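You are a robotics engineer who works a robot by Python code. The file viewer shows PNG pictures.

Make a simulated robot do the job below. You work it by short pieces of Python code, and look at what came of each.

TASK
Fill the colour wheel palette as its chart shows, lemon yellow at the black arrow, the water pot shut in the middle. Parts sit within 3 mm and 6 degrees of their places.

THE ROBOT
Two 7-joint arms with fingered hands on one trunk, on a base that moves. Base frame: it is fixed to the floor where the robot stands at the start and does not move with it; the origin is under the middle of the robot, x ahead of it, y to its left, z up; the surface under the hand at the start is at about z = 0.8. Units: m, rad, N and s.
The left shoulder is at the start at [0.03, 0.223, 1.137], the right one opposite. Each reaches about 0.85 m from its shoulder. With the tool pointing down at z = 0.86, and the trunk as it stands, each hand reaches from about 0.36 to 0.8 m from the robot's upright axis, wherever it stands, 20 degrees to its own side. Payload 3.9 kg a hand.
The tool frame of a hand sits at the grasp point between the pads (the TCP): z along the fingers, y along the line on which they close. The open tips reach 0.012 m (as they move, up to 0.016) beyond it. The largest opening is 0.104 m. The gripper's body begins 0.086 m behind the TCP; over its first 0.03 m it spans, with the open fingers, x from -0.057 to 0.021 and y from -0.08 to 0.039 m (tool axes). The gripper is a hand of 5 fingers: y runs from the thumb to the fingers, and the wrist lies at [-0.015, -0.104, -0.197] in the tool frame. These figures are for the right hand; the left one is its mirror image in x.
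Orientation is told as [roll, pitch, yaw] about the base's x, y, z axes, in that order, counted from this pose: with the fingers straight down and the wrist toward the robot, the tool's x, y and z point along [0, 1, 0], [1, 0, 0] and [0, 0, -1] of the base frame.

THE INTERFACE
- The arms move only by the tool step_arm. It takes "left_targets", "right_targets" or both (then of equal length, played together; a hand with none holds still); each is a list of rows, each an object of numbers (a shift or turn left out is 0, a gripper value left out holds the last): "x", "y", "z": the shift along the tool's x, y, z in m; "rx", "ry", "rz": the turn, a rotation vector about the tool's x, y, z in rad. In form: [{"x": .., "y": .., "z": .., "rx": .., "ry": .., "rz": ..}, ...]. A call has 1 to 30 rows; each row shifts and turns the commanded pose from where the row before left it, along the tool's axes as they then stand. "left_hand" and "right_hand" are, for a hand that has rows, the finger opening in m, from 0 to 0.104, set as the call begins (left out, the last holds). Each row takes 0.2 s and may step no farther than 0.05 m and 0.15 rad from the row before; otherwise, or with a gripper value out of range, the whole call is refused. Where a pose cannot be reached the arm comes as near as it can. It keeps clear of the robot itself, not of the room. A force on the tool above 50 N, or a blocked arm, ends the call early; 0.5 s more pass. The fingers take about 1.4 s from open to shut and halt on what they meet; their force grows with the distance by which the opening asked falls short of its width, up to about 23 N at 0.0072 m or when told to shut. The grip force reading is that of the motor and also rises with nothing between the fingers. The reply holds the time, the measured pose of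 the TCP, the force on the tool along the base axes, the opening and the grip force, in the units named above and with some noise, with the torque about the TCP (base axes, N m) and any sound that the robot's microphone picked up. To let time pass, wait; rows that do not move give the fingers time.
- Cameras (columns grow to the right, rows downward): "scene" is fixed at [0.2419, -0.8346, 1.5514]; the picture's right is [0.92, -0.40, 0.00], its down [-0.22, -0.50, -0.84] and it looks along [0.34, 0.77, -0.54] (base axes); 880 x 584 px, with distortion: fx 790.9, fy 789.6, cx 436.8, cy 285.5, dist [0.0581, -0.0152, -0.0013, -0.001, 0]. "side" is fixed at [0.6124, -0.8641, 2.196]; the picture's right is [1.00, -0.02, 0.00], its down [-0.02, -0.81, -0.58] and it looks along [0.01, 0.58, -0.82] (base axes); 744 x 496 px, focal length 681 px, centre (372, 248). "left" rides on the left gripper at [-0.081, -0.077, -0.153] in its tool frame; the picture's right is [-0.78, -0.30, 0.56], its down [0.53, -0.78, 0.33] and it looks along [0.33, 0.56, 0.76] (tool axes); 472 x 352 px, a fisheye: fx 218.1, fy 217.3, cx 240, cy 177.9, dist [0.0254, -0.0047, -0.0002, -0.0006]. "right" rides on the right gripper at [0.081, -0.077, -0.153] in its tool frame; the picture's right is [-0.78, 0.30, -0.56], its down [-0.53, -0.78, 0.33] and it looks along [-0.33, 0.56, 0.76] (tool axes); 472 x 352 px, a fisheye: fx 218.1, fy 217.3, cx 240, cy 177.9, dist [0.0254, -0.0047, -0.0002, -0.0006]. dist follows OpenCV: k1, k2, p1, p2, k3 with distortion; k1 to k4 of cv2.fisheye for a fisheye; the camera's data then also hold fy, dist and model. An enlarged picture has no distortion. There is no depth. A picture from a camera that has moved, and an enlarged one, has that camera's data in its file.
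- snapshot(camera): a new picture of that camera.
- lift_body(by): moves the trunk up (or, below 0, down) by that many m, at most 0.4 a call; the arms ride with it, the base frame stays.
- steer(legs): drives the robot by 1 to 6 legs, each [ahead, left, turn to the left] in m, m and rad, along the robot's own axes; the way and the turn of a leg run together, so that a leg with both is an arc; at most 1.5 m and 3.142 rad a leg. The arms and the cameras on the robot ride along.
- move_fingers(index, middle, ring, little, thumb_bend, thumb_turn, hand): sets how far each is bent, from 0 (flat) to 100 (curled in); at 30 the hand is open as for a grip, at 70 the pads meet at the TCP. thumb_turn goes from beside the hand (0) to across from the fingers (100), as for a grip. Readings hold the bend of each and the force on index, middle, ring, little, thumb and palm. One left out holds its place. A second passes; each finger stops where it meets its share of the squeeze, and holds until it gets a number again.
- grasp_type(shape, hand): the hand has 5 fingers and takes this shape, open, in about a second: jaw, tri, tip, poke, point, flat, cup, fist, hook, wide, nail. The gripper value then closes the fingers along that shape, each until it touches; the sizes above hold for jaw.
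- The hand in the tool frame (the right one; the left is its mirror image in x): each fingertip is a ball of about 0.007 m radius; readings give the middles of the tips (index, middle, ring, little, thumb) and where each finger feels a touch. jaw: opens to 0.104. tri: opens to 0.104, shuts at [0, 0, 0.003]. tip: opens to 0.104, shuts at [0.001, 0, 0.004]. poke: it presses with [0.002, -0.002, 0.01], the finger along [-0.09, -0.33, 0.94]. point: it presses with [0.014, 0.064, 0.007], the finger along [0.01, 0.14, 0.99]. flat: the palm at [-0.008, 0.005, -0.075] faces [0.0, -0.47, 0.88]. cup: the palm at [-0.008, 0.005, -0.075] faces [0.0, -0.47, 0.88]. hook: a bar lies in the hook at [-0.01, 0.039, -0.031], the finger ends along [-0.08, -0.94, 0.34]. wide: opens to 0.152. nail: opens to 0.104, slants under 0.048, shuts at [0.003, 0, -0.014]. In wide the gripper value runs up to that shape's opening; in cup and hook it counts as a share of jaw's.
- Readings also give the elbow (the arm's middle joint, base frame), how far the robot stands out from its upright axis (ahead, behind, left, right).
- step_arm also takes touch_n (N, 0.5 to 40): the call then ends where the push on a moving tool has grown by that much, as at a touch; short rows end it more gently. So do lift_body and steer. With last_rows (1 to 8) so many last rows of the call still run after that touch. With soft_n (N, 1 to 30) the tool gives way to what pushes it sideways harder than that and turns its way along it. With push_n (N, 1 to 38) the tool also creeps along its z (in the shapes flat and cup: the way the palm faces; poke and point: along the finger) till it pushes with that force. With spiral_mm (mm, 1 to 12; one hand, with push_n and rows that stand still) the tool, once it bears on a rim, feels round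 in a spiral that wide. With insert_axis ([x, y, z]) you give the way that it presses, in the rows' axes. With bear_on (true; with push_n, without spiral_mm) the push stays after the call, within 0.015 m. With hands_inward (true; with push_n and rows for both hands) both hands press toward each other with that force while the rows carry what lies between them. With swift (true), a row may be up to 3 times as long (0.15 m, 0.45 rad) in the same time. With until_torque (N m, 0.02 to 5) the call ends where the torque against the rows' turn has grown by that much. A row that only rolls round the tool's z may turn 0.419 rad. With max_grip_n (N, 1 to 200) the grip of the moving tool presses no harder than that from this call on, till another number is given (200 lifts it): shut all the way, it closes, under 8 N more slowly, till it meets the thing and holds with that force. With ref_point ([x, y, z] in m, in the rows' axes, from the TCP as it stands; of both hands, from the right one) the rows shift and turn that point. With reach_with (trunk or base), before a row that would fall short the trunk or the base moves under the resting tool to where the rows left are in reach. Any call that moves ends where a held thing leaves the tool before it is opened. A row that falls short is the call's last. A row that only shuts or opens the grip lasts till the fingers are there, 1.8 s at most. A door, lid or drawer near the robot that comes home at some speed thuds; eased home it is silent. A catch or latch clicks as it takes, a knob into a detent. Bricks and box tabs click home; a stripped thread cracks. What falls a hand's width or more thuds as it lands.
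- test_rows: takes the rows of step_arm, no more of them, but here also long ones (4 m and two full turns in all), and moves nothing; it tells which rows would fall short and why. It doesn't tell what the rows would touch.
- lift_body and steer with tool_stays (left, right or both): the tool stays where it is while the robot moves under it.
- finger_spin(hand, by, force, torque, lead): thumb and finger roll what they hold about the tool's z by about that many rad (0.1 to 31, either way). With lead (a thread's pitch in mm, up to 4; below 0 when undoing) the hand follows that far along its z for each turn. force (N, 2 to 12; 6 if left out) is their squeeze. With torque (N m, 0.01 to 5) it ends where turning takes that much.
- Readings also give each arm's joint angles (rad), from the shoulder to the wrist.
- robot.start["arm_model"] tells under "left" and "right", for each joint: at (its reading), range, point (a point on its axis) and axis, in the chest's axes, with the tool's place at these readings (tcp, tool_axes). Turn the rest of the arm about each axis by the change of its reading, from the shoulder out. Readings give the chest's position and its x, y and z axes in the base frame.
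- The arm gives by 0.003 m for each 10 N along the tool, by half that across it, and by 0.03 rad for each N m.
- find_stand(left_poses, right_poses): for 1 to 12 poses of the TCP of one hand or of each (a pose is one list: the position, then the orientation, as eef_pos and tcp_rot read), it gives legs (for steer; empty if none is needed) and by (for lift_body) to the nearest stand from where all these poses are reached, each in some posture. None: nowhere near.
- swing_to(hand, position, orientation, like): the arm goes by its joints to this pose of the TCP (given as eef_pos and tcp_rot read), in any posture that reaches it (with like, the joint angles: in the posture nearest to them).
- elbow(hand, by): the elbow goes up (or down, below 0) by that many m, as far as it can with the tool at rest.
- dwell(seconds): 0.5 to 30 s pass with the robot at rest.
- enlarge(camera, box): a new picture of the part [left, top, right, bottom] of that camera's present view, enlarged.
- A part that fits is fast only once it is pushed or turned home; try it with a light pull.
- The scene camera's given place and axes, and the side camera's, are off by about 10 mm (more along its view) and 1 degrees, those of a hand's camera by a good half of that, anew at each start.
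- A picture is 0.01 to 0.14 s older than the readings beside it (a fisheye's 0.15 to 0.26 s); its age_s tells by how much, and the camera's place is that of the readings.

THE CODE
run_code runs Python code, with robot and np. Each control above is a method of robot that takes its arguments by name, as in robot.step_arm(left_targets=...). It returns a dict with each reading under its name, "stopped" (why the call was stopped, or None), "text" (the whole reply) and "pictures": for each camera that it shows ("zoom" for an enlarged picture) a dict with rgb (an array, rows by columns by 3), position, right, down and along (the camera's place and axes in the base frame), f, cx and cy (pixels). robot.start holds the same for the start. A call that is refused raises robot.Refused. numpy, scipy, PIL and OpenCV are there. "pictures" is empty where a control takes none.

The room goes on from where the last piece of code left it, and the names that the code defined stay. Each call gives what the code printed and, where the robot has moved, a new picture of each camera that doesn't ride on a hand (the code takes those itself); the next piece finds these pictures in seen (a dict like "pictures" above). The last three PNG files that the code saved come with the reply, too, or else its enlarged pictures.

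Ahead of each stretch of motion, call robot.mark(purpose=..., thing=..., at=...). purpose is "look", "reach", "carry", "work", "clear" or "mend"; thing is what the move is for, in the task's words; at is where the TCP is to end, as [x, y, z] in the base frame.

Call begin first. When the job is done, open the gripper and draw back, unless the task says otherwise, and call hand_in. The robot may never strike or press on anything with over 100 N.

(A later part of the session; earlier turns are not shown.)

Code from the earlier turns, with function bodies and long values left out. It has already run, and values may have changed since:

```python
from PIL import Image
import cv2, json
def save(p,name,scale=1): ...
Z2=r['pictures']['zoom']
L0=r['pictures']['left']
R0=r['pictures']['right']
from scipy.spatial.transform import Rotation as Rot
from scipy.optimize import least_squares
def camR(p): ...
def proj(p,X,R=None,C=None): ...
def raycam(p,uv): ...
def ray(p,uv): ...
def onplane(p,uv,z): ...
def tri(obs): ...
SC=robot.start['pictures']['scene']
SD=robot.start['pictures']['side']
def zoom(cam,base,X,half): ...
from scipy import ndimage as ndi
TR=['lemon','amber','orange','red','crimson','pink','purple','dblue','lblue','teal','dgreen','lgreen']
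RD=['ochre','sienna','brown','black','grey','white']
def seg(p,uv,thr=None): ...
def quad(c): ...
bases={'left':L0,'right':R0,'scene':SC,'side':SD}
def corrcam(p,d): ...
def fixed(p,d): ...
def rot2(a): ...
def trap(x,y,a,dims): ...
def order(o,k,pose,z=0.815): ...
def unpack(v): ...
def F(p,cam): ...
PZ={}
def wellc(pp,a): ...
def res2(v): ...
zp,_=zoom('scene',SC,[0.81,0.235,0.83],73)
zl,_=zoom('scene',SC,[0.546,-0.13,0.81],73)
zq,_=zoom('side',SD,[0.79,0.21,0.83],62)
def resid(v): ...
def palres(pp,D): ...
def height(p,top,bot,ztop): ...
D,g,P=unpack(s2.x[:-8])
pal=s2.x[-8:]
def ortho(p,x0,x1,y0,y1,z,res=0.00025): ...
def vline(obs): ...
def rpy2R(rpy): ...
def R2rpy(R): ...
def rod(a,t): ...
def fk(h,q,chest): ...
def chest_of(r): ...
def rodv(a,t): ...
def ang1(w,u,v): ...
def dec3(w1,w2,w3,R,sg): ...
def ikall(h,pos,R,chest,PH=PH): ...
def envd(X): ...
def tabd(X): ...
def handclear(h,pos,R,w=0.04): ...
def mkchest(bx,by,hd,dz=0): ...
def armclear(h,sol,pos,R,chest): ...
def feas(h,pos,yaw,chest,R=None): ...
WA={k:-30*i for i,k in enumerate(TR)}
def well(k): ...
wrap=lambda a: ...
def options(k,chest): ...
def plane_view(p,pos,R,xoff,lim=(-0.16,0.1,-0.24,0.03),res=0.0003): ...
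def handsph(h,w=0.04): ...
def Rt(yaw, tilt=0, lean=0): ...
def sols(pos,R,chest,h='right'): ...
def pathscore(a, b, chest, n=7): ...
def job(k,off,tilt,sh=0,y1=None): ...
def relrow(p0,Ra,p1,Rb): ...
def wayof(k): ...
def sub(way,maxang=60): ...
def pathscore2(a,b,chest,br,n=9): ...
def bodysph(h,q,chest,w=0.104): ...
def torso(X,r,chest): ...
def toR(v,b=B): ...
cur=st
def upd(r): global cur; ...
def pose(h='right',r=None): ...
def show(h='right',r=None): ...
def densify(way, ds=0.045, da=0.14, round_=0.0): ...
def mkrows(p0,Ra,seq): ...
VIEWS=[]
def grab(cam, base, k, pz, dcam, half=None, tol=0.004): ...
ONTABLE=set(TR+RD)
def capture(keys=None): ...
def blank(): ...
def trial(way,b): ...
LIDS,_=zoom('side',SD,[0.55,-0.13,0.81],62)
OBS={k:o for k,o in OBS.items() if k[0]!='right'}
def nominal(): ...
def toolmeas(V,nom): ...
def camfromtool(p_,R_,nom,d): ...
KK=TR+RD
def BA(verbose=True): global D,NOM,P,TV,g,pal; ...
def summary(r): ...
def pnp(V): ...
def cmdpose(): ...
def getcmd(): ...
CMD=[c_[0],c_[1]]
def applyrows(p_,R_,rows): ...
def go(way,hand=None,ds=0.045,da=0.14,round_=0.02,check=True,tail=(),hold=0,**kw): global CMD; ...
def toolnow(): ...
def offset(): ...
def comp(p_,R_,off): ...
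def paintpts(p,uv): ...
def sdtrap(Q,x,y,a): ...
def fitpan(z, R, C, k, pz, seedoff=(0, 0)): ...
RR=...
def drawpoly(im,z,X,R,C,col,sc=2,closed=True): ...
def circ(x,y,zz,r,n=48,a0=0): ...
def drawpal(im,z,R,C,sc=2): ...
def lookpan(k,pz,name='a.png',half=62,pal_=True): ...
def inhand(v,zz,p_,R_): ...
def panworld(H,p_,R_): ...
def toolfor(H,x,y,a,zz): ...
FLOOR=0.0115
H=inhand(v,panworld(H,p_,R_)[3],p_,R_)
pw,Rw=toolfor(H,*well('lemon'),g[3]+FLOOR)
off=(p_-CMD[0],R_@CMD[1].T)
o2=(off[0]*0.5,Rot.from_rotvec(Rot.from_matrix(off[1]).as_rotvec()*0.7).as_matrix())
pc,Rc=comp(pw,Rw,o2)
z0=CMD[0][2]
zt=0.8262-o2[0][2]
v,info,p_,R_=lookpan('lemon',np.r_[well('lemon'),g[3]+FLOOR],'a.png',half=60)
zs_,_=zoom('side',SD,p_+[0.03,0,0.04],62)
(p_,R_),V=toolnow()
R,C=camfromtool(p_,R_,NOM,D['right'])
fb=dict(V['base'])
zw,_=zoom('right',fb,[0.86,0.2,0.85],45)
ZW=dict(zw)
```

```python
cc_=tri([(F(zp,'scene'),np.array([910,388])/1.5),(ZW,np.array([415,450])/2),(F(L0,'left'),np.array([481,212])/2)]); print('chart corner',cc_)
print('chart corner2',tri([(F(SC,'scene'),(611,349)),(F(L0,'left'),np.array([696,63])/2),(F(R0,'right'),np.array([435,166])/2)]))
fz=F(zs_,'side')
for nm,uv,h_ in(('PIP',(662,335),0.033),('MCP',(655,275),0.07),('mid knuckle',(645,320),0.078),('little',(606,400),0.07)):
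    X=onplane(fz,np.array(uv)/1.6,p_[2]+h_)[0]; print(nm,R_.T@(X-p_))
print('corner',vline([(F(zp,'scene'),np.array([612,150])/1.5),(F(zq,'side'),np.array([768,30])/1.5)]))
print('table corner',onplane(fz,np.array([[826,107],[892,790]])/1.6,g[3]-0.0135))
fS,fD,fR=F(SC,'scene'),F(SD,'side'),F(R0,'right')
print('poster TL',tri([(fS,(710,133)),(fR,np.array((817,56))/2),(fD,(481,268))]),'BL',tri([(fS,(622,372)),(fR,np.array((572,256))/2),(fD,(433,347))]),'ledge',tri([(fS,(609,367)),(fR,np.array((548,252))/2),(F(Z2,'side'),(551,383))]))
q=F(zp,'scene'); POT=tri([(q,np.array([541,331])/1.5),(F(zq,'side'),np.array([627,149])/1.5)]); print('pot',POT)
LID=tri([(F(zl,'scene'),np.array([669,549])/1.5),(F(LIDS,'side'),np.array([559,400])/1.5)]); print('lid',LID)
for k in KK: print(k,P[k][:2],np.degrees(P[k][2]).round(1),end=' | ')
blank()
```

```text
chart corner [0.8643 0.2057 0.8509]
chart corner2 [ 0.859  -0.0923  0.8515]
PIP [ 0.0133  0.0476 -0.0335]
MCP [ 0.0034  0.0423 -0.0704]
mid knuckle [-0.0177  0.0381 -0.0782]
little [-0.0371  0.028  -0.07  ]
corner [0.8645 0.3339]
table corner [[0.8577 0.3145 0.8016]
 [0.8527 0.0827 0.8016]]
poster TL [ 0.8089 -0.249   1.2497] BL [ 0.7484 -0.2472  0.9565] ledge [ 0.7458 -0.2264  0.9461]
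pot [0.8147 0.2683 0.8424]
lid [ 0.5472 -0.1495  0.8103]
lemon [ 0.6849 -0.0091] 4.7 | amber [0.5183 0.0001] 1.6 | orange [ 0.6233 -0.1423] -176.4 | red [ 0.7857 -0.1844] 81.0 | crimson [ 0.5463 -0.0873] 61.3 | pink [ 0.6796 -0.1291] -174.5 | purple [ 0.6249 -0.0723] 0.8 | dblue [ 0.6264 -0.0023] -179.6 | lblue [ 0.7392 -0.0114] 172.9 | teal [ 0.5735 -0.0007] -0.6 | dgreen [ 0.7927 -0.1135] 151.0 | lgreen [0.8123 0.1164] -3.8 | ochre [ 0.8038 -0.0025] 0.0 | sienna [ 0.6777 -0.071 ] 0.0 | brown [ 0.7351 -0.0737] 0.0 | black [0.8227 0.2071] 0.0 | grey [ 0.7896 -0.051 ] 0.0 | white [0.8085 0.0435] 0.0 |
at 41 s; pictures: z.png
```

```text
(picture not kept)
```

```python
def envd(X):
    X=np.atleast_2d(X); x,y,z=X.T
    d=[0.8605+0.018*y-x, 0.3335+0.023*(0.865-x)-y]
    d.append(np.linalg.norm(X-np.c_[np.clip(x,0.275,0.41),np.full(len(x),0.298),np.full(len(x),1.018)],axis=1)-0.012)
    def box(lo,hi): return np.linalg.norm(np.maximum(np.maximum(np.array(lo)-X,X-np.array(hi)),0),axis=1)
    d.append(np.linalg.norm(np.maximum(np.c_[0.745+np.maximum(z-0.95,0)*0.207-x,y+0.245,np.maximum(0.935-z,z-1.25)],0),axis=1))
    d.append(box([0.743,-1,0.93],[0.9,-0.224,0.96]))
    return np.min(d,0)
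def handsph(h,w=0.04):
    t=w/2+0.007; e=(w-0.04)/2
    return np.array([(0.001,t,0.004,.009),(0.004,0.0355+.8*e,-0.011,.008),(0.007,0.0385+.5*e,-0.033,.009),(0.011,0.03,-0.073,.012),
       (-0.011,0.03,-0.078,.011),(-0.011,0.028,-0.032,.010),(-0.03,0.026,-0.078,.011),(-0.029,0.024,-0.035,.010),(-0.047,0.02,-0.08,.011),(-0.046,0.02,-0.043,.010),(-0.025,0.003,-0.036,.009),(-0.01,0.004,-0.033,.009),
       (0,-t-.002,0.003,.009),(0,-t-0.01,-0.018,.01),(0,-0.033,-0.06,.016),(0.0,-0.005,-0.1,.024),(-0.036,-0.005,-0.1,.022),(-0.015,-0.05,-0.125,.04),(-0.015,-0.075,-0.155,.04),(0.086,-0.084,-0.163,.024),(-0.015,-0.104,-0.197,.06)])
def potclear(pos,R,w):
    L=handsph('right',w); X=L[:,:3]@R.T+pos; dr=np.maximum(np.linalg.norm(X[:,:2]-POT[:2],axis=1)-0.0202,0); dz=np.maximum(X[:,2]-POT[2],0); return (np.hypot(dr,dz)-L[:,3]).min()
ANG=[-1.2,0,0]   # unwrapped yaw, tilt, lean of the command
GP=np.array([0.0005,-0.0008,0.0037])   # middle between the tips
ZTOP=g[3]+0.0005
def turnway(pA,aA,pB,aB):
    n=max(1,int(np.ceil(abs(aB[0]-aA[0])/60))); aA=np.array(aA,float); aB=np.array(aB,float)
    return [(pA+(pB-pA)*t,Rt(*(aA+(aB-aA)*t))) for t in np.arange(1,n+1)/n]
def travel(pT,RT,ang,hover,w,hand=None,zt=0.862,via=(),back=(0,0,0),wpot=True,ds=0.035,dry=False,out=(0,0)):
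    global ANG,CMD
    p0,Ra=CMD; up=np.r_[p0[:2]+out,max(zt,p0[2]+0.01)]; end=pT+np.array(back,float); top=np.r_[end[:2],max(zt,end[2]+hover+0.012)]
    pts_=[(up,ANG)]+[(np.array(v[:3],float),v[3:]) for v in via]+[(top,ang)]; way=[(up,Ra)]
    for (pa,aa),(pb,ab) in zip(pts_[:-1],pts_[1:]): way+=turnway(pa,aa,pb,ab)
    way[-1]=(top,RT); way.append((end+[0,0,hover+0.007],RT)); tail=[(end+[0,0,hover+0.002],RT),(end+[0,0,hover],RT)]
    seq=densify([(p0,Ra)]+way,ds,0.14,0.022)+tail
    cl=[handclear('right',p_,R_,w) for p_,R_ in seq]; pc=[potclear(p_,R_,w) for p_,R_ in seq]
    print('   path rows',len(seq),'wall mm %.0f (row %d) pot mm %.0f'%(1000*min(cl),np.argmin(cl),1000*min(pc)))
    rows=mkrows(p0,Ra,seq)
    tr=rows if len(rows)<=30 else mkrows(p0,Ra,seq[1::2]+seq[-1:]); t=robot.test_rows(right_targets=tr)['text']
    if dry: print(t.split('\n')[0]); return seq
    assert t.startswith('every row'),t
    assert min(cl)>0.002 and (not wpot or min(pc)>0.004)
    if len(seq)>29:
        k=len(seq)//2; r=go([],tail=seq[:k],hand=hand,check=False); assert not r['stopped']; r=go([],tail=seq[k:],hold=1,check=False)
    else: r=go([],tail=seq,hand=hand,hold=1,check=False)
    ANG=list(ang); assert not r['stopped']; return r
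def descend(pT,RT,touch,n=5,extra=0.0,fac=0.45,meas=None):
    p_,R_=meas or toolnow()[0]; o=((p_-CMD[0])*fac,Rot.from_rotvec(Rot.from_matrix(R_@CMD[1].T).as_rotvec()*0.6).as_matrix())
    pc,Rc=comp(pT,RT,o); z0=CMD[0][2]; zs=z0+(pc[2]-extra-z0)*np.sin(np.arange(1,n+1)/n*np.pi/2*0.9)/np.sin(np.pi/2*0.9)
    zs[0]=z0+(zs[0]-z0)*0.6
    return go([],tail=[(np.r_[pc[:2],zz],Rc) for zz in zs],hold=1,touch_n=touch,check=False)
NAME=dict(lemon='lemon yellow pan',amber='amber yellow pan',orange='orange pan',red='red pan',crimson='crimson pan',pink='pink pan',purple='violet pan',dblue='dark blue pan',lblue='light blue pan',teal='turquoise pan',dgreen='dark green pan',lgreen='light green pan',
 ochre='ochre round pan',sienna='red-brown round pan',brown='dark brown round pan',black='black round pan',grey='grey round pan',white='white round pan')
PN={k:P[k].copy() for k in KK}   # where the pans stand now
def grasppose(k,ang,depth=0.0037):
    RT=Rt(*ang); return np.r_[PN[k][:2],ZTOP-depth]-RT@GP,RT
def reach(k,ang,w,depth=0.0037,view=False,**kw):
    pT,RT=grasppose(k,ang,depth); robot.mark(purpose='reach',thing=NAME[k],at=pT.round(4).tolist())
    travel(pT,RT,ang,0.021,max(w,cur['right_grip_width']),hand=(w if abs(w-WNOW[0])>1e-6 else None),**kw); WNOW[0]=w
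    if view: capture([q for q in KK if q in ONTABLE and q!='white' and np.linalg.norm(P[q][:2]-pT[:2])<0.2])
    return pT,RT
WNOW=[0.04]
def grip(k,pT,RT,wexp,force=10):
    global H
    r=descend(pT,RT,5); assert not r['stopped'],'touch'
    p_,R_=toolnow()[0]; print('   grasp err (tool mm)',(RT.T@(p_-pT)*1000).round(1))
    r=go([],hand=0.0,hold=1,max_grip_n=force,check=False); WNOW[0]=0
    v,info,p_,R_=lookpan(k,np.r_[PN[k],g[3]],'a.png',pal_=False); H=inhand(v,g[3],p_,R_)
    print('   pan moved',((v-PN[k])*[1000,1000,57.3]).round(1),info,'in hand',(H['t']*1000).round(1),'touch',r.get('right_touch')); ONTABLE.discard(k)
    ff=r['right_finger forces']; assert abs(r['right_grip_width']-wexp)<0.004 and min(ff[0],ff[4])>5,'grip'
pT,RT=reach('amber',[np.degrees(P['amber'][2]),0,0],0.04,view=True)
grip('amber',pT,RT,0.0285)
```

```text
path rows 12 wall mm 50 (row 0) pot mm 73
t 44.3 stop None pos [0.5175, -0.0005, 0.8374] rpy [-0.2  0.1  1.5] F [0.4, 0.5, -0.2] w 0.0393 ff [0.0, 0.0, 0.1, 0.1, 0.0, 0.1] q [ 1.39  0.72 -1.75  2.41  0.68 -1.89  2.2 ] elb [0.5989, -0.2595, 1.0716]
   rows 13 meas-cmd mm [-1.6 -0.2  0.8] deg [-0.18  0.11 -0.09]
view 5 [] mount [ 0.0811 -0.0767 -0.1544] [ 0.6747 -0.6723 -2.5067]
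t 46.1 stop None pos [0.5183, 0.0002, 0.8159] rpy [-0.2  0.1  1.5] F [-0.1, -0.6, 0.2] w 0.0393 ff [0.0, 0.0, 0.0, 0.0, 0.1, 0.1] q [ 1.34  0.72 -1.79  2.37  0.61 -1.86  2.2 ] elb [0.5957, -0.2576, 1.0565]
   rows 6 meas-cmd mm [-1.6  0.5  0.9] deg [-0.27  0.18 -0.15]
   grasp err (tool mm) [ 0.4 -1.   0.1]
t 47.5 stop None pos [0.5183, 0.0001, 0.8158] rpy [-0.2  0.1  1.5] F [0.9, 0.4, -0.2] w 0.0291 ff [9.6, 0.0, 0.0, 0.0, 9.6, 0.0] q [ 1.34  0.72 -1.79  2.37  0.61 -1.86  2.2 ] elb [0.5957, -0.2576, 1.0565]
   rows 1 meas-cmd mm [-1.6  0.4  0.8] deg [-0.27  0.18 -0.15]
   pan moved [-1.1  0.   0.1] ([119, 106, 4, 2], 326, 0.11) in hand [ 0.3 -0.9  0.3] touch [[-0.0001, 0.0154, 0.0037], None, None, None, [-0.0004, -0.0173, 0.0031]]
at 47 s; pictures: scene, side, a.png
```

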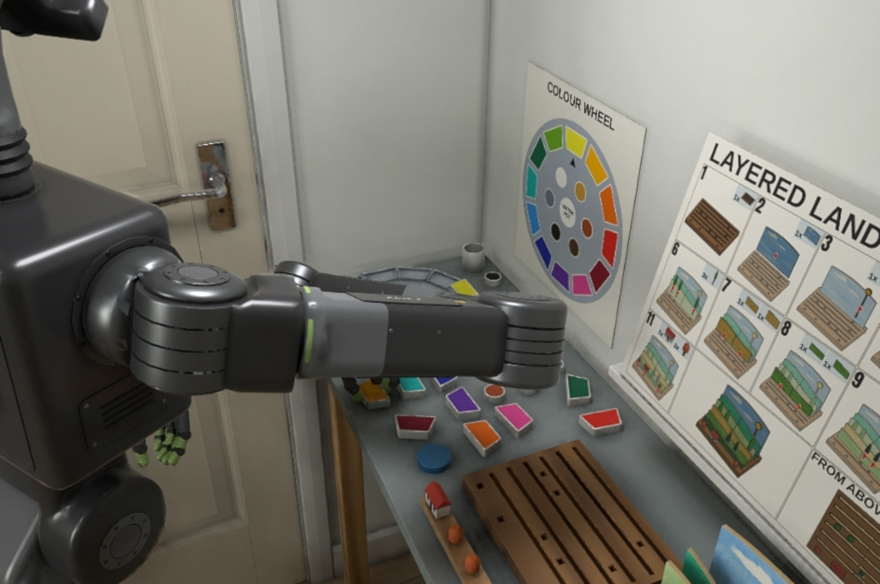

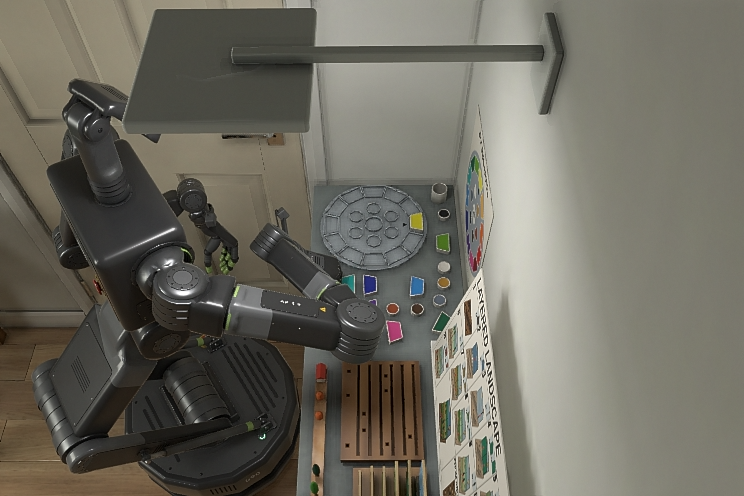

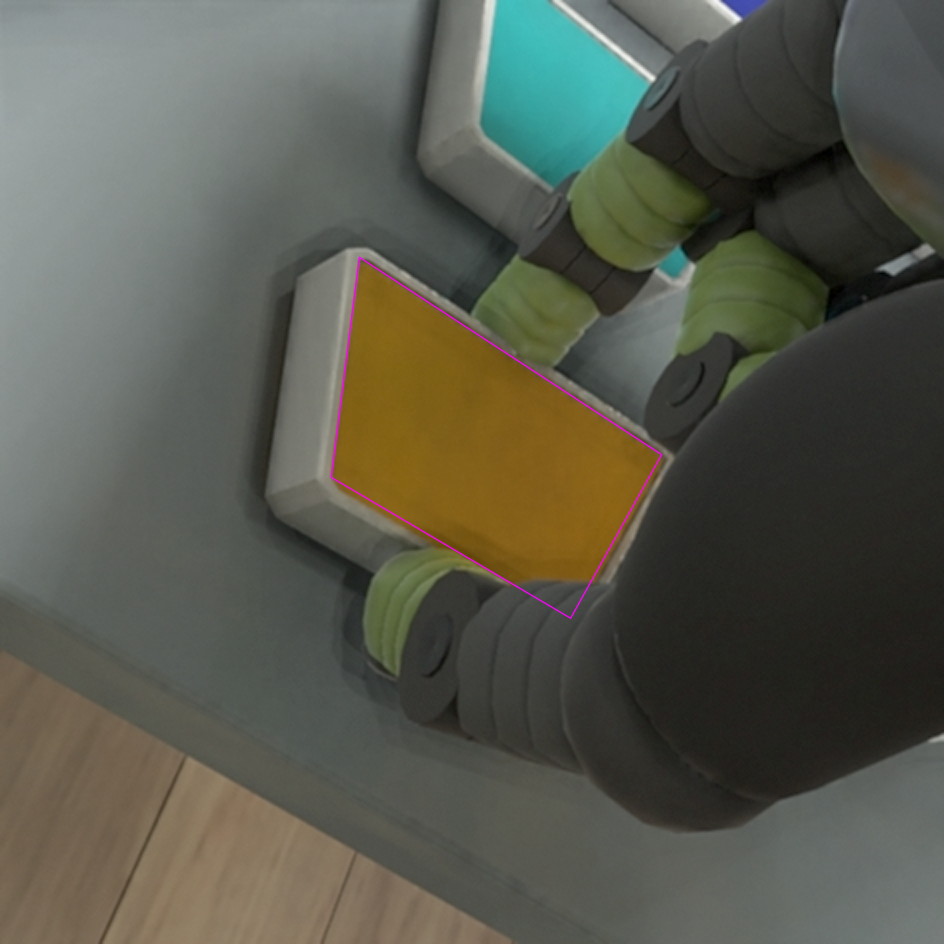

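```python
VIEWS[:]=[V for V in VIEWS if V['obs']]
def angof(R_,ref):
    y=np.degrees(np.arctan2(R_[1,1],R_[0,1])); return [ref[0]+wrap(y-ref[0]),ref[1],ref[2]]
def carry(k,yaw,tgt=None,zz=None,w=0.032,hover=0.013,**kw):
    global H
    tgt=well(k).copy() if tgt is None else np.array(tgt,float); zz=g[3]+FLOOR if zz is None else zz
    if k in RD:
        RT=Rt(yaw,ANG[1],ANG[2]); pT=np.r_[tgt[:2],zz]-RT@H['t']; tgt[2]=panworld(H,pT,RT)[2]
    pT,RT=toolfor(H,*tgt,zz); ang=angof(RT,[yaw,ANG[1],ANG[2]]); assert abs(ang[0]-yaw)<12,ang
    robot.mark(purpose='carry',thing=NAME[k],at=pT.round(4).tolist())
    travel(pT,RT,ang,hover,w,**kw)
    pz=[None]
    def f(p_,R_): pz[0]=panworld(H,p_,R_); return pz[0]
    v,info,p_,R_=lookpan(k,f,'b.png',half=75); slip=(v-pz[0][:3])*[1000,1000,57.3]
    print('   slip',slip.round(1),info,'off well',((v-tgt)*[1000,1000,57.3]).round(1),'z',pz[0][3].round(4))
    assert np.abs(slip[:2]).max()<2 and abs(slip[2])<4,'slip'
    H=inhand(v,pz[0][3],p_,R_); return tgt,zz,(p_,R_)
def seat(k,tgt,zz,meas,wopen=0.04,release=True):
    pT,RT=toolfor(H,*tgt,zz)
    r=descend(pT,RT,3,n=5,extra=0.0003,meas=meas)
    pz=[None]
    def f(p_,R_): pz[0]=panworld(H,p_,R_); return pz[0]
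    v,info,p_,R_=lookpan(k,f,'b.png',half=62); e=(v-tgt)*[1000,1000,57.3]; up=(pz[0][3]-zz)*1000
    print('   at seat: off',e.round(1),'above seat %.1f mm'%up,info,'slip',((v-pz[0][:3])*[1000,1000,57.3]).round(1))
    assert np.abs(e[:2]).max()<2.0 and up<2.6 and (k in RD or abs(e[2])<3),'not seated'
    if release: letgo(k,tgt,zz,wopen)
def letgo(k,tgt,zz,wopen):
    robot.mark(purpose='clear',thing=NAME[k],at=(CMD[0]+[0,0,0.035]).round(4).tolist())
    go([],hand=wopen,hold=1,check=False); WNOW[0]=wopen
    v,info,p_,R_=lookpan(k,np.r_[tgt,zz],'c.png',half=62); print('   released: off',((v-tgt)*[1000,1000,57.3]).round(1),info); PN[k]=v
seat('amber',*carry('amber',-31))
```

```text
path rows 11 wall mm 75 (row 8) pot mm 140
t 50.2 stop None pos [0.7337, 0.1221, 0.8397] rpy [ -0.2   0.2 -31.5] F [-0.1, -0.7, -0.7] w 0.0291 ff [9.6, 0.1, 0.1, 0.0, 9.5, 0.0] q [ 1.52  0.35 -1.71  1.26  0.96 -1.68  2.07] elb [0.5932, -0.1318, 1.0997]
   rows 12 meas-cmd mm [ 0.5  1.2 -0.2] deg [-0.07  0.1  -0.04]
   slip [-0.1  0.1  0.1] ([86, 84, 21, 26], 226, 0.19) off well [ 0.   0.8 -0.1] z 0.8389
t 51.9 stop stopped in row 6 (right hand): the force on the tool changed by as much as was asked; the commanded pose now lies on the row's line, as far along as the tool got pos [0.7338, 0.1213, 0.8286] rpy [ -0.1   0.2 -31.5] F [0.4, -1.3, -0.2] w 0.0291 ff [10.0, 0.1, 0.1, 0.0, 9.8, 0.1] q [ 1.5   0.34 -1.71  1.24  0.94 -1.66  2.07] elb [0.5926, -0.1321, 1.0931]
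   !! ["stopped in row 6 (right hand): the force on the tool changed by as much as was asked; the commanded pose now lies on the row's line, as far along as the tool got"]
   rows 6 meas-cmd mm [ 1.   0.5 -0.1] deg [ 0.09 -0.13  0.03]
   at seat: off [-0.1 -1.4 -1.4] above seat 1.8 mm ([109, 103, 19, 0], 314, 0.21) slip [-0.4 -1.2 -1.4]
t 53.5 stop None pos [0.734, 0.1216, 0.8283] rpy [ -0.2   0.2 -31.5] F [-0.4, 0.1, -0.7] w 0.04 ff [0.0, 0.0, 0.0, 0.1, 0.0, 0.0] q [ 1.5   0.34 -1.71  1.24  0.94 -1.66  2.07] elb [0.5926, -0.1321, 1.0931]
   rows 1 meas-cmd mm [ 1.2  0.8 -0.4] deg [-0.01 -0.07  0.03]
   released: off [ 0.4 -0.1 -0.1] ([147, 106, 107, 74], 434, 0.18)
at 53 s; pictures: scene, side, b.png, c.png
```

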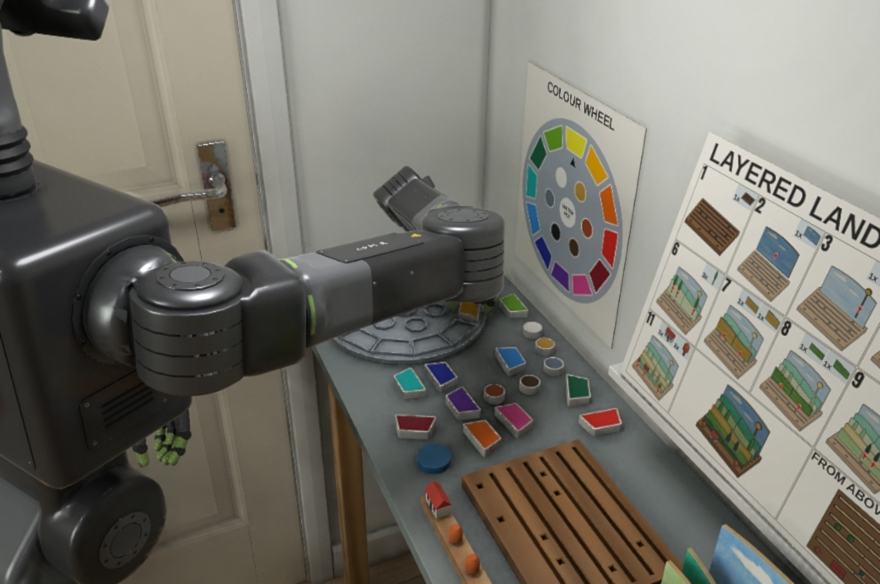

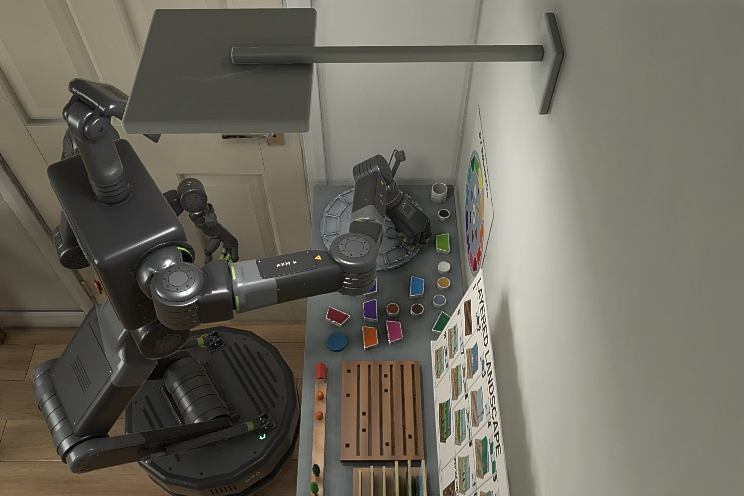

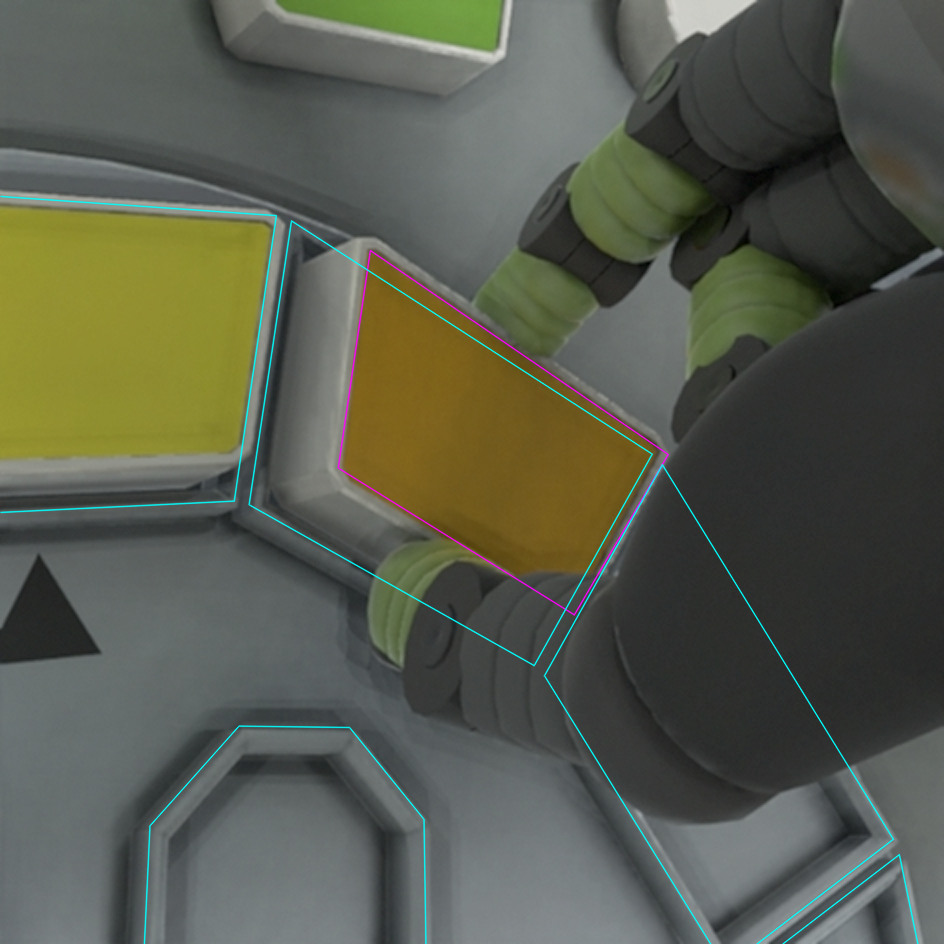

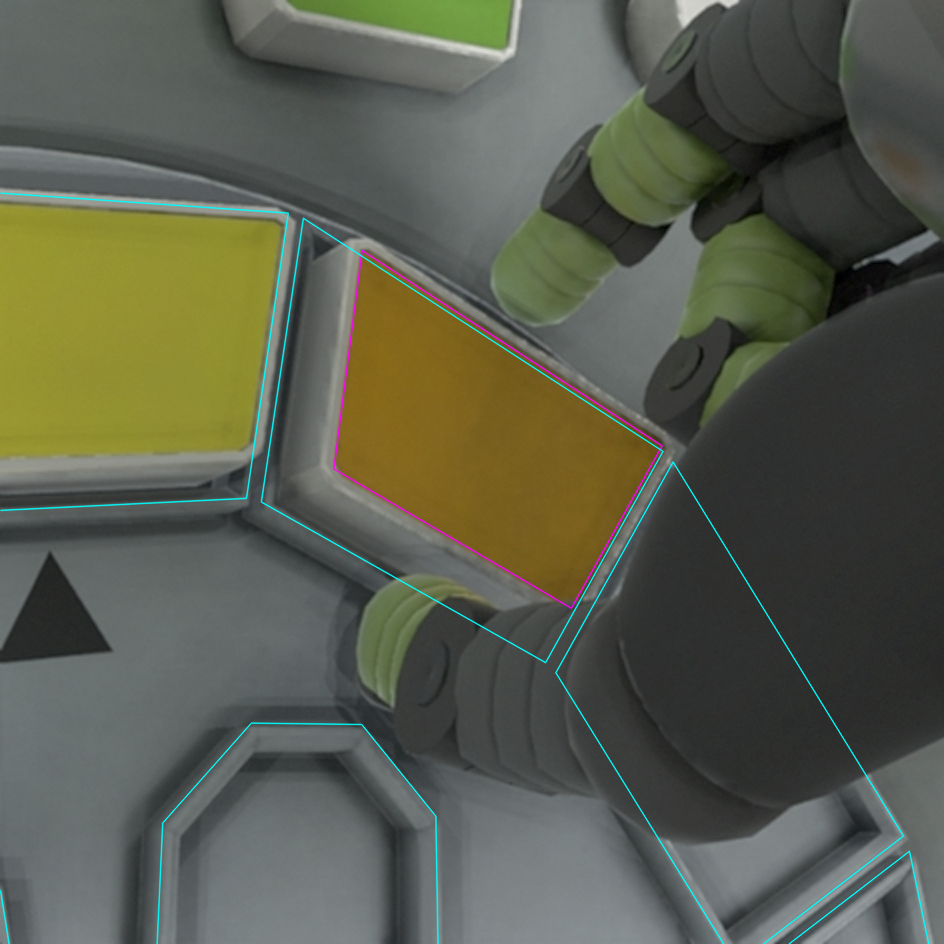

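```python
ang=[np.degrees(P['lgreen'][2]),0,4]
pT,RT=grasppose('lgreen',ang); print(handclear('right',pT+[-0.0015,0,0],RT,0.04))
pT,RT=reach('lgreen',ang,0.04,back=(-0.007,0,0))
grip('lgreen',pT+[-0.0015,0,0],RT,0.0287)
```

```text
0.005872081387303116
   path rows 7 wall mm 11 (row 4) pot mm 125
t 55.3 stop None pos [0.809, 0.1164, 0.8364] rpy [-0.2 -4.  -3.6] F [-0.1, -0.1, -0.3] w 0.0402 ff [0.0, 0.0, 0.0, 0.0, 0.0, 0.0] q [ 1.53  0.47 -1.76  1.23  0.81 -1.27  1.61] elb [0.6018, -0.1739, 1.1057]
   rows 8 meas-cmd mm [ 3.2  0.5 -0.3] deg [-0.17  0.    0.17]
t 57.1 stop stopped in row 6 (right hand): the force on the tool changed by as much as was asked; the commanded pose now lies on the row's line, as far along as the tool got pos [0.81, 0.1178, 0.8176] rpy [-0.2 -4.6 -3.5] F [-3.0, -0.5, -0.3] w 0.0407 ff [2.6, 0.1, 0.0, 0.0, 0.0, 0.0] q [ 1.49  0.45 -1.76  1.2   0.78 -1.24  1.63] elb [0.5992, -0.1681, 1.092]
   !! ["stopped in row 6 (right hand): the force on the tool changed by as much as was asked; the commanded pose now lies on the row's line, as far along as the tool got"]
   rows 6 meas-cmd mm [-0.1 -0.  -0.4] deg [-0.12 -0.32 -0.  ]
Traceback (most recent call last):
  File "code42", line 5, in <module>
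    grip('lgreen',pT+[-0.0015,0,0],RT,0.0287)
    ~~~~^^^^^^^^^^^^^^^^^^^^^^^^^^^^^^^^^^^^^
  File "code40", line 59, in grip
    r=descend(pT,RT,5); assert not r['stopped'],'touch'
                               ^^^^^^^^^^^^^^^^
AssertionError: touch
at 57 s; pictures: scene, side
```

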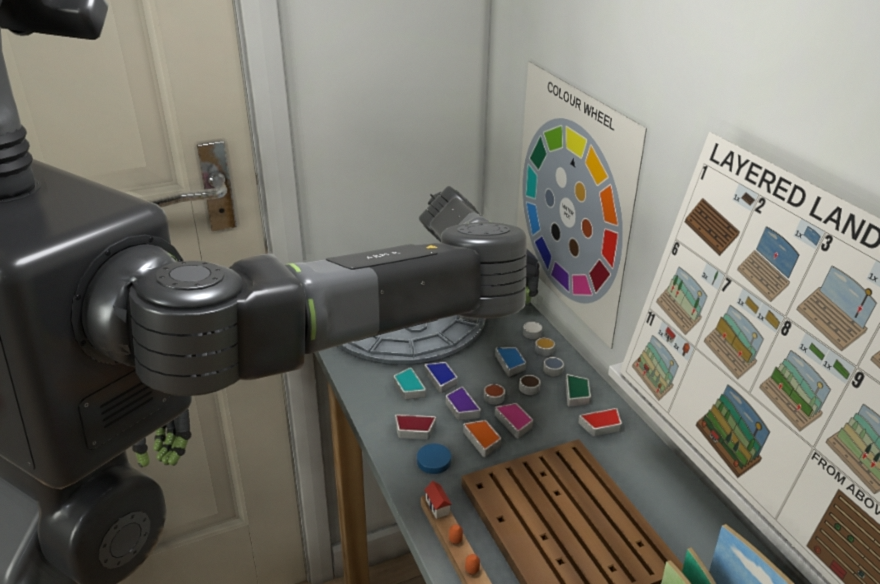

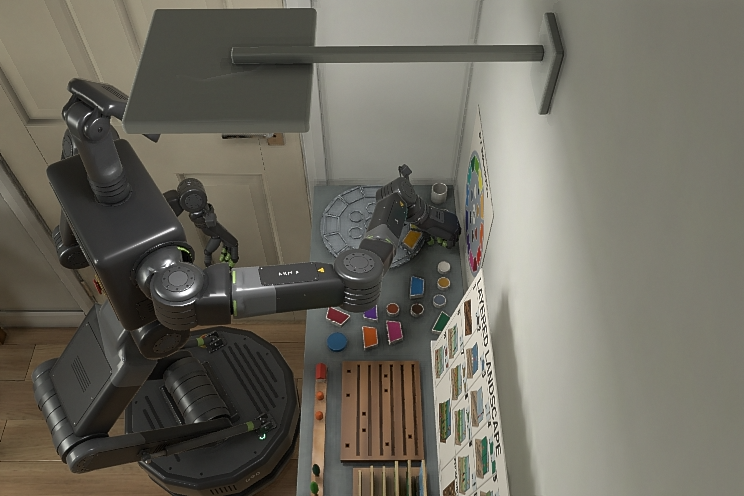

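```python
print(cur.get('right_touch'),cur['right_fingertips'],cur['right_torque'],pT)
v,info,p_,R_=lookpan('lgreen',np.r_[PN['lgreen'],g[3]],'a.png',half=75,pal_=False); print(v,PN['lgreen'],info,p_)
if cur.get('right_touch'): print([None if t is None else p_+R_@np.array(t) for t in cur['right_touch']])
print(np.array(cur['right_fingertips'])[[0,4]]@R_.T+p_)
zs_,_=zoom('side',SD,p_+[0.01,0,0.03],62); save(zs_,'b.png',1.6)
zs_,_=zoom('scene',SC,p_+[0.01,0,0.03],73); save(zs_,'c.png',1.3)
```

```text
[[0.0032, 0.0479, -0.0348], None, None, None, None] [[0.0, 0.0272, 0.0033], [-0.008, -0.0036, -0.0476], [-0.0251, -0.007, -0.055], [-0.0371, -0.0082, -0.063], [0.0, -0.028, 0.003]] [0.01, -0.09, -0.02] [0.8128 0.1159 0.8157]
[0.7758 0.1332 0.5848] [ 0.8123  0.1164 -0.0662] ([7, 14, 9, 14], 1430, 0.27) [0.8097 0.1178 0.817 ]
[array([0.8548, 0.1183, 0.8555]), None, None, None, None]
[[0.8371 0.1161 0.8158]
 [0.7821 0.1195 0.8117]]
at 57 s; pictures: a.png, b.png, c.png
```

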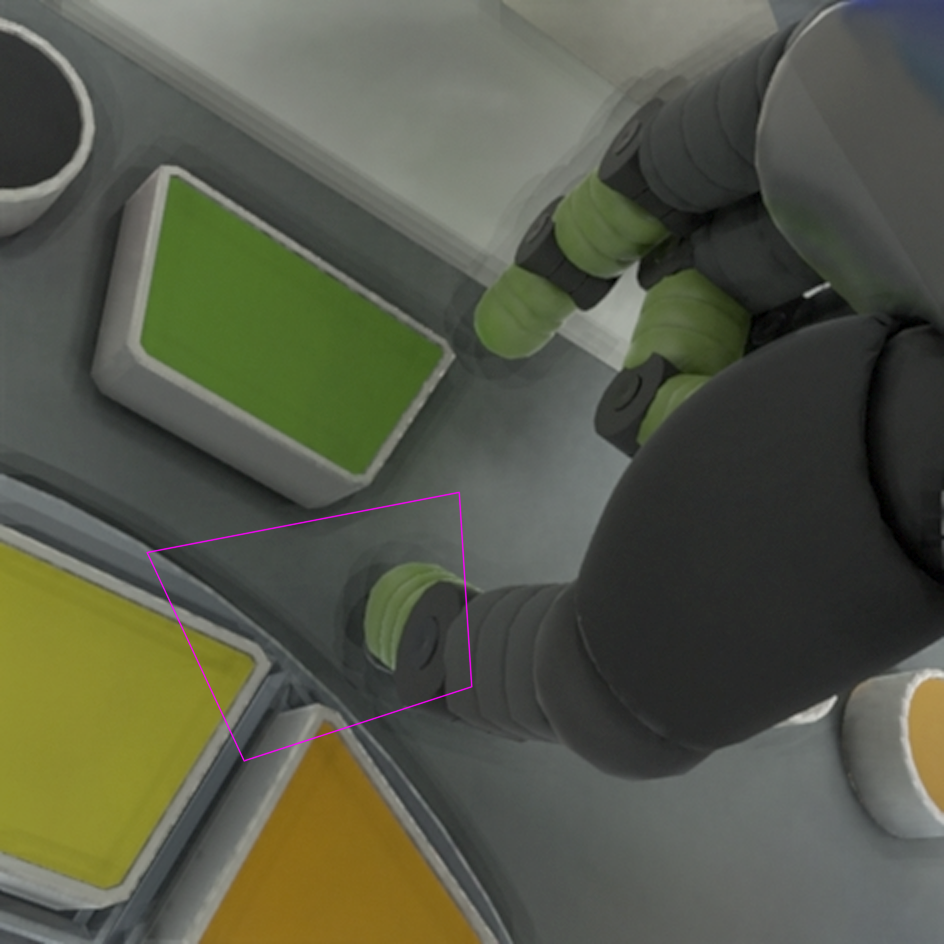

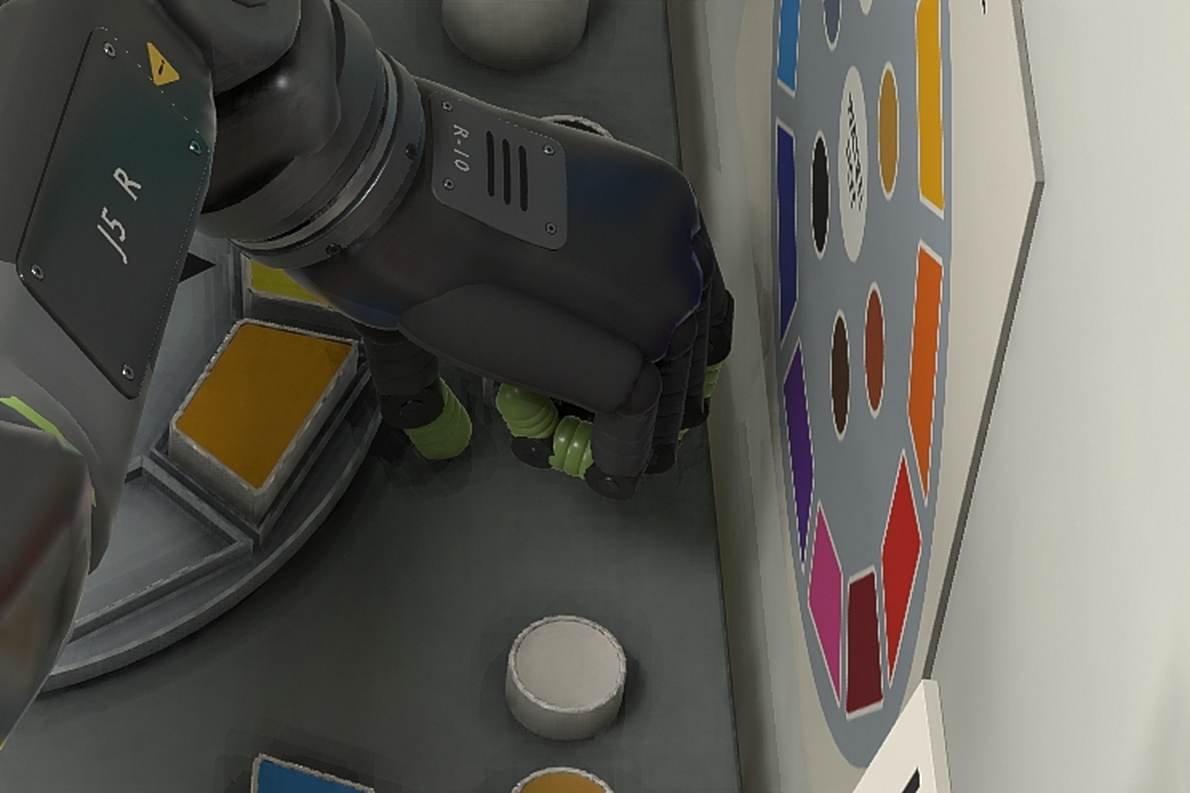

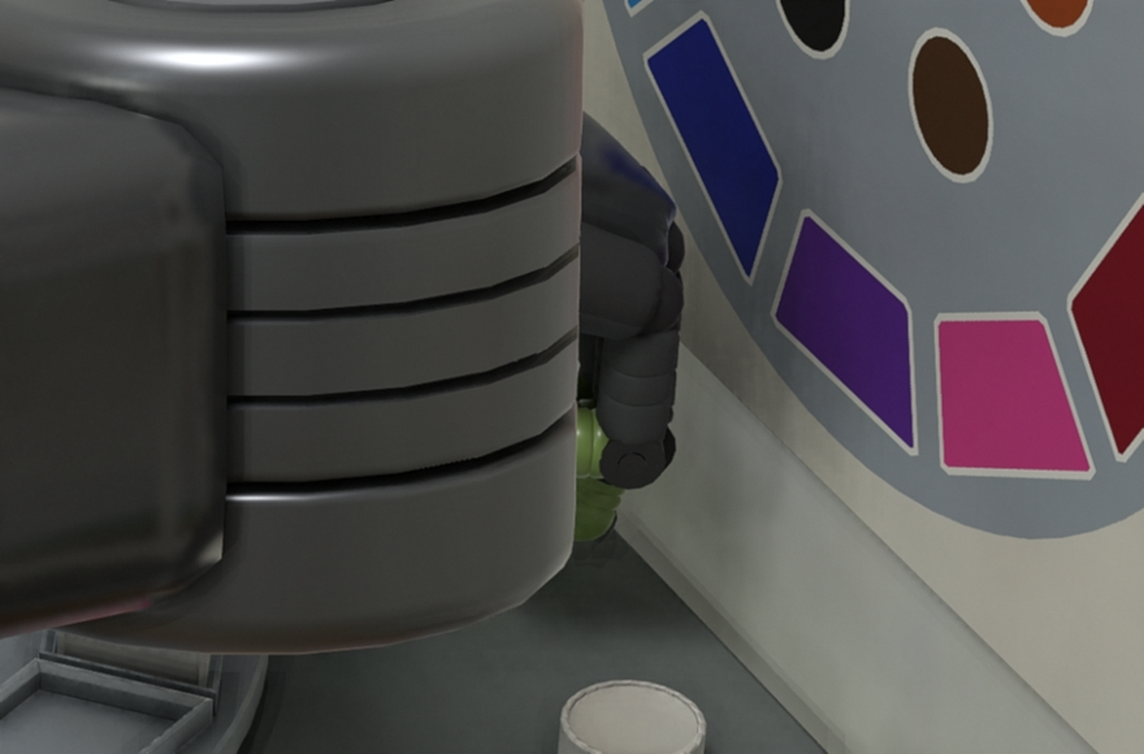

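```python
import os,glob
fs=sorted(glob.glob('*.png'),key=os.path.getmtime); print(fs[-22:])
rs=[f for f in fs if 'right' in f][-4:]; print(rs)
save(np.vstack([np.hstack([np.array(Image.open(f).convert('RGB')) for f in rs[:2]]),np.hstack([np.array(Image.open(f).convert('RGB')) for f in rs[2:]])]),'a.png',1.5)
v,info,p_,R_=lookpan('lgreen',np.r_[0.816,0.15,-0.06,g[3]],'b.png',half=70,pal_=False); print(v,info)
```

```text
['chart.png', 'pal.png', 'pans.png', 'L0.png', 'R0.png', 'pans_scene.png', 'tiles.png', 'z.png', 'a.png', 'b.png', 'c.png']
[]
Traceback (most recent call last):
  File "code44", line 5, in <module>
    save(np.vstack([np.hstack([np.array(Image.open(f).convert('RGB')) for f in rs[:2]]),np.hstack([np.array(Image.open(f).convert('RGB')) for f in rs[2:]])]),'a.png',1.5)
                    ~~~~~~~~~^^^^^^^^^^^^^^^^^^^^^^^^^^^^^^^^^^^^^^^^^^^^^^^^^^^^^^^^^^
ValueError: need at least one array to concatenate
at 57 s; pictures: none, as the robot has not moved
```

```python
v,info,p_,R_=lookpan('lgreen',np.r_[0.816,0.15,-0.06,g[3]],'b.png',half=70,pal_=False); print(v,info)
def census(keys=None,cams=('side','scene')):
    out={}
    for k in (keys or [k for k in KK if k in ONTABLE]):
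        for cam in cams:
            o=grab(cam,bases[cam],k,np.r_[PN[k],g[3]],D[cam])
            if o is None: continue
            fz=F(o['p'],cam); c=onplane(fz,o['qo'],g[3])[:,:2].mean(0) if k in TR else onplane(fz,o['e'][0],g[3])[0,:2]
            out[k]=((c-PN[k][:2])*1000).round(1); break
        else: out[k]=None
    return out
print(census())
r=robot.snapshot(camera='right'); save(r['pictures']['right'],'a.png',2)
```

```text
[ 0.8114  0.1546 -0.0555] ([126, 91, 117, 67], 401, 0.12)
{'orange': array([ 0. , -0.1]), 'red': array([0.2, 0.1]), 'crimson': array([-0., -0.]), 'pink': array([-0., -0.]), 'purple': array([0. , 0.1]), 'dblue': array([-0.1, -0.2]), 'lblue': array([-0. ,  0.2]), 'teal': array([-0., -0.]), 'dgreen': array([-0. ,  0.2]), 'lgreen': None, 'ochre': array([0. , 0.1]), 'sienna': array([0.2, 0.2]), 'brown': array([0.1, 0.3]), 'black': None, 'grey': array([-0. ,  0.2]), 'white': None}
at 57 s; pictures: b.png, a.png
```

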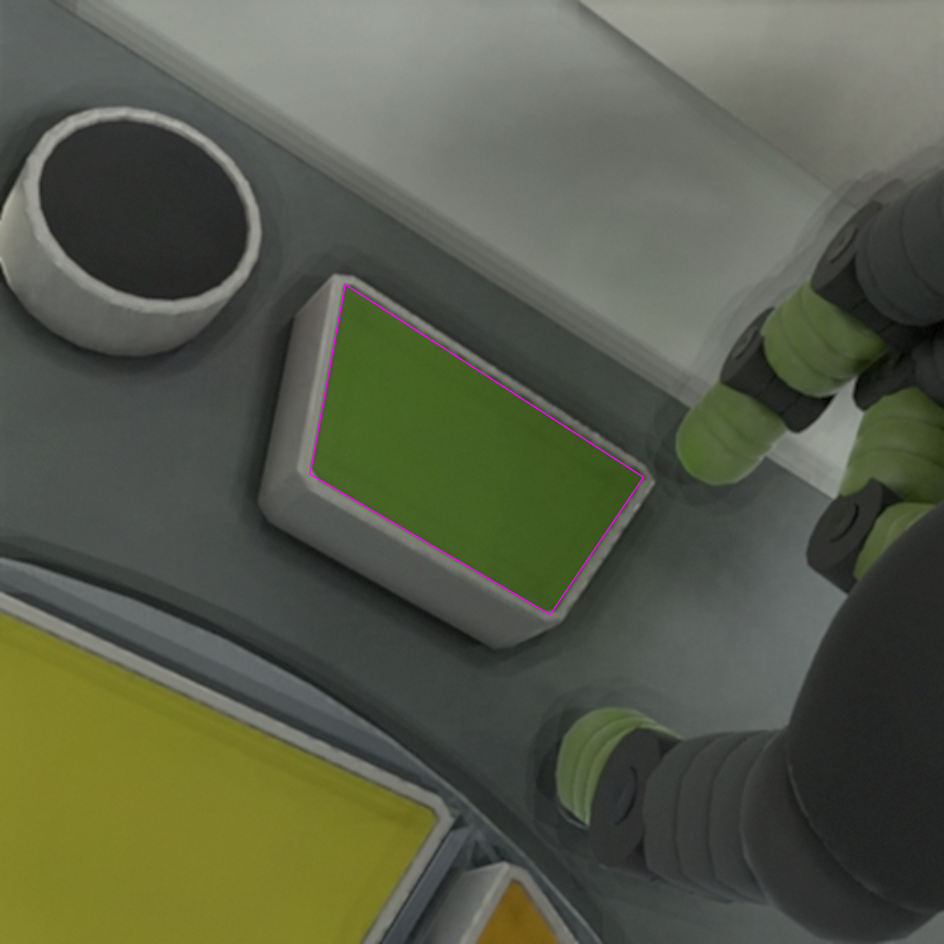

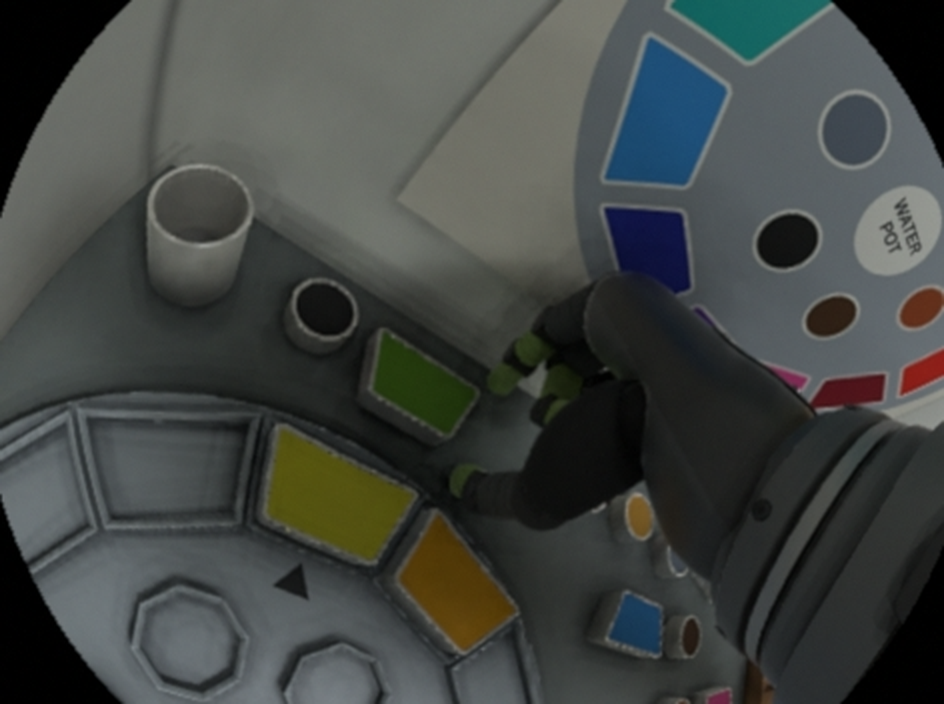

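```python
PN['lgreen']=v.copy(); P_old=P['lgreen'].copy()
(p_,R_),V=toolnow(); R,C=camfromtool(p_,R_,NOM,D['right']); fb=dict(V['base']); fb['position']=C; fb['right'],fb['down'],fb['along']=R
obs=[(F(zp,'scene'),np.array([910,388])/1.5),(ZW,np.array([415,450])/2),(F(L0,'left'),np.array([481,212])/2),(fb,np.array([397,200])/2)]
X=tri(obs); print(X,[np.round(np.linalg.norm(np.cross(ray(p,uv)[0],X-p['position']))*1000,1) for p,uv in obs])
print('black disc on chart',tri([(fb,np.array([787,240])/2),(F(zp,'scene'),np.array([1273,187])/1.5),(F(L0,'left'),np.array([520,73])/2)]))
print('palette edge',np.linalg.norm(onplane(fb,np.array([(130,393),(300,415),(400,470)])/2,g[3]-0.002)[:,:2]-pal[:2],axis=1))
im=ortho(F(PZ['side'],'side'),pal[0]+0.1,pal[0]+.15,pal[1]-.05,pal[1]+.02,g[3]-0.002,0.0001); save(im,'a.png')
```

```text
[0.8643 0.2059 0.8506] [np.float64(0.2), np.float64(0.8), np.float64(1.6), np.float64(0.9)]
black disc on chart [0.862  0.0836 0.9574]
palette edge [0.1349 0.1364 0.1356]
at 57 s; pictures: a.png
```

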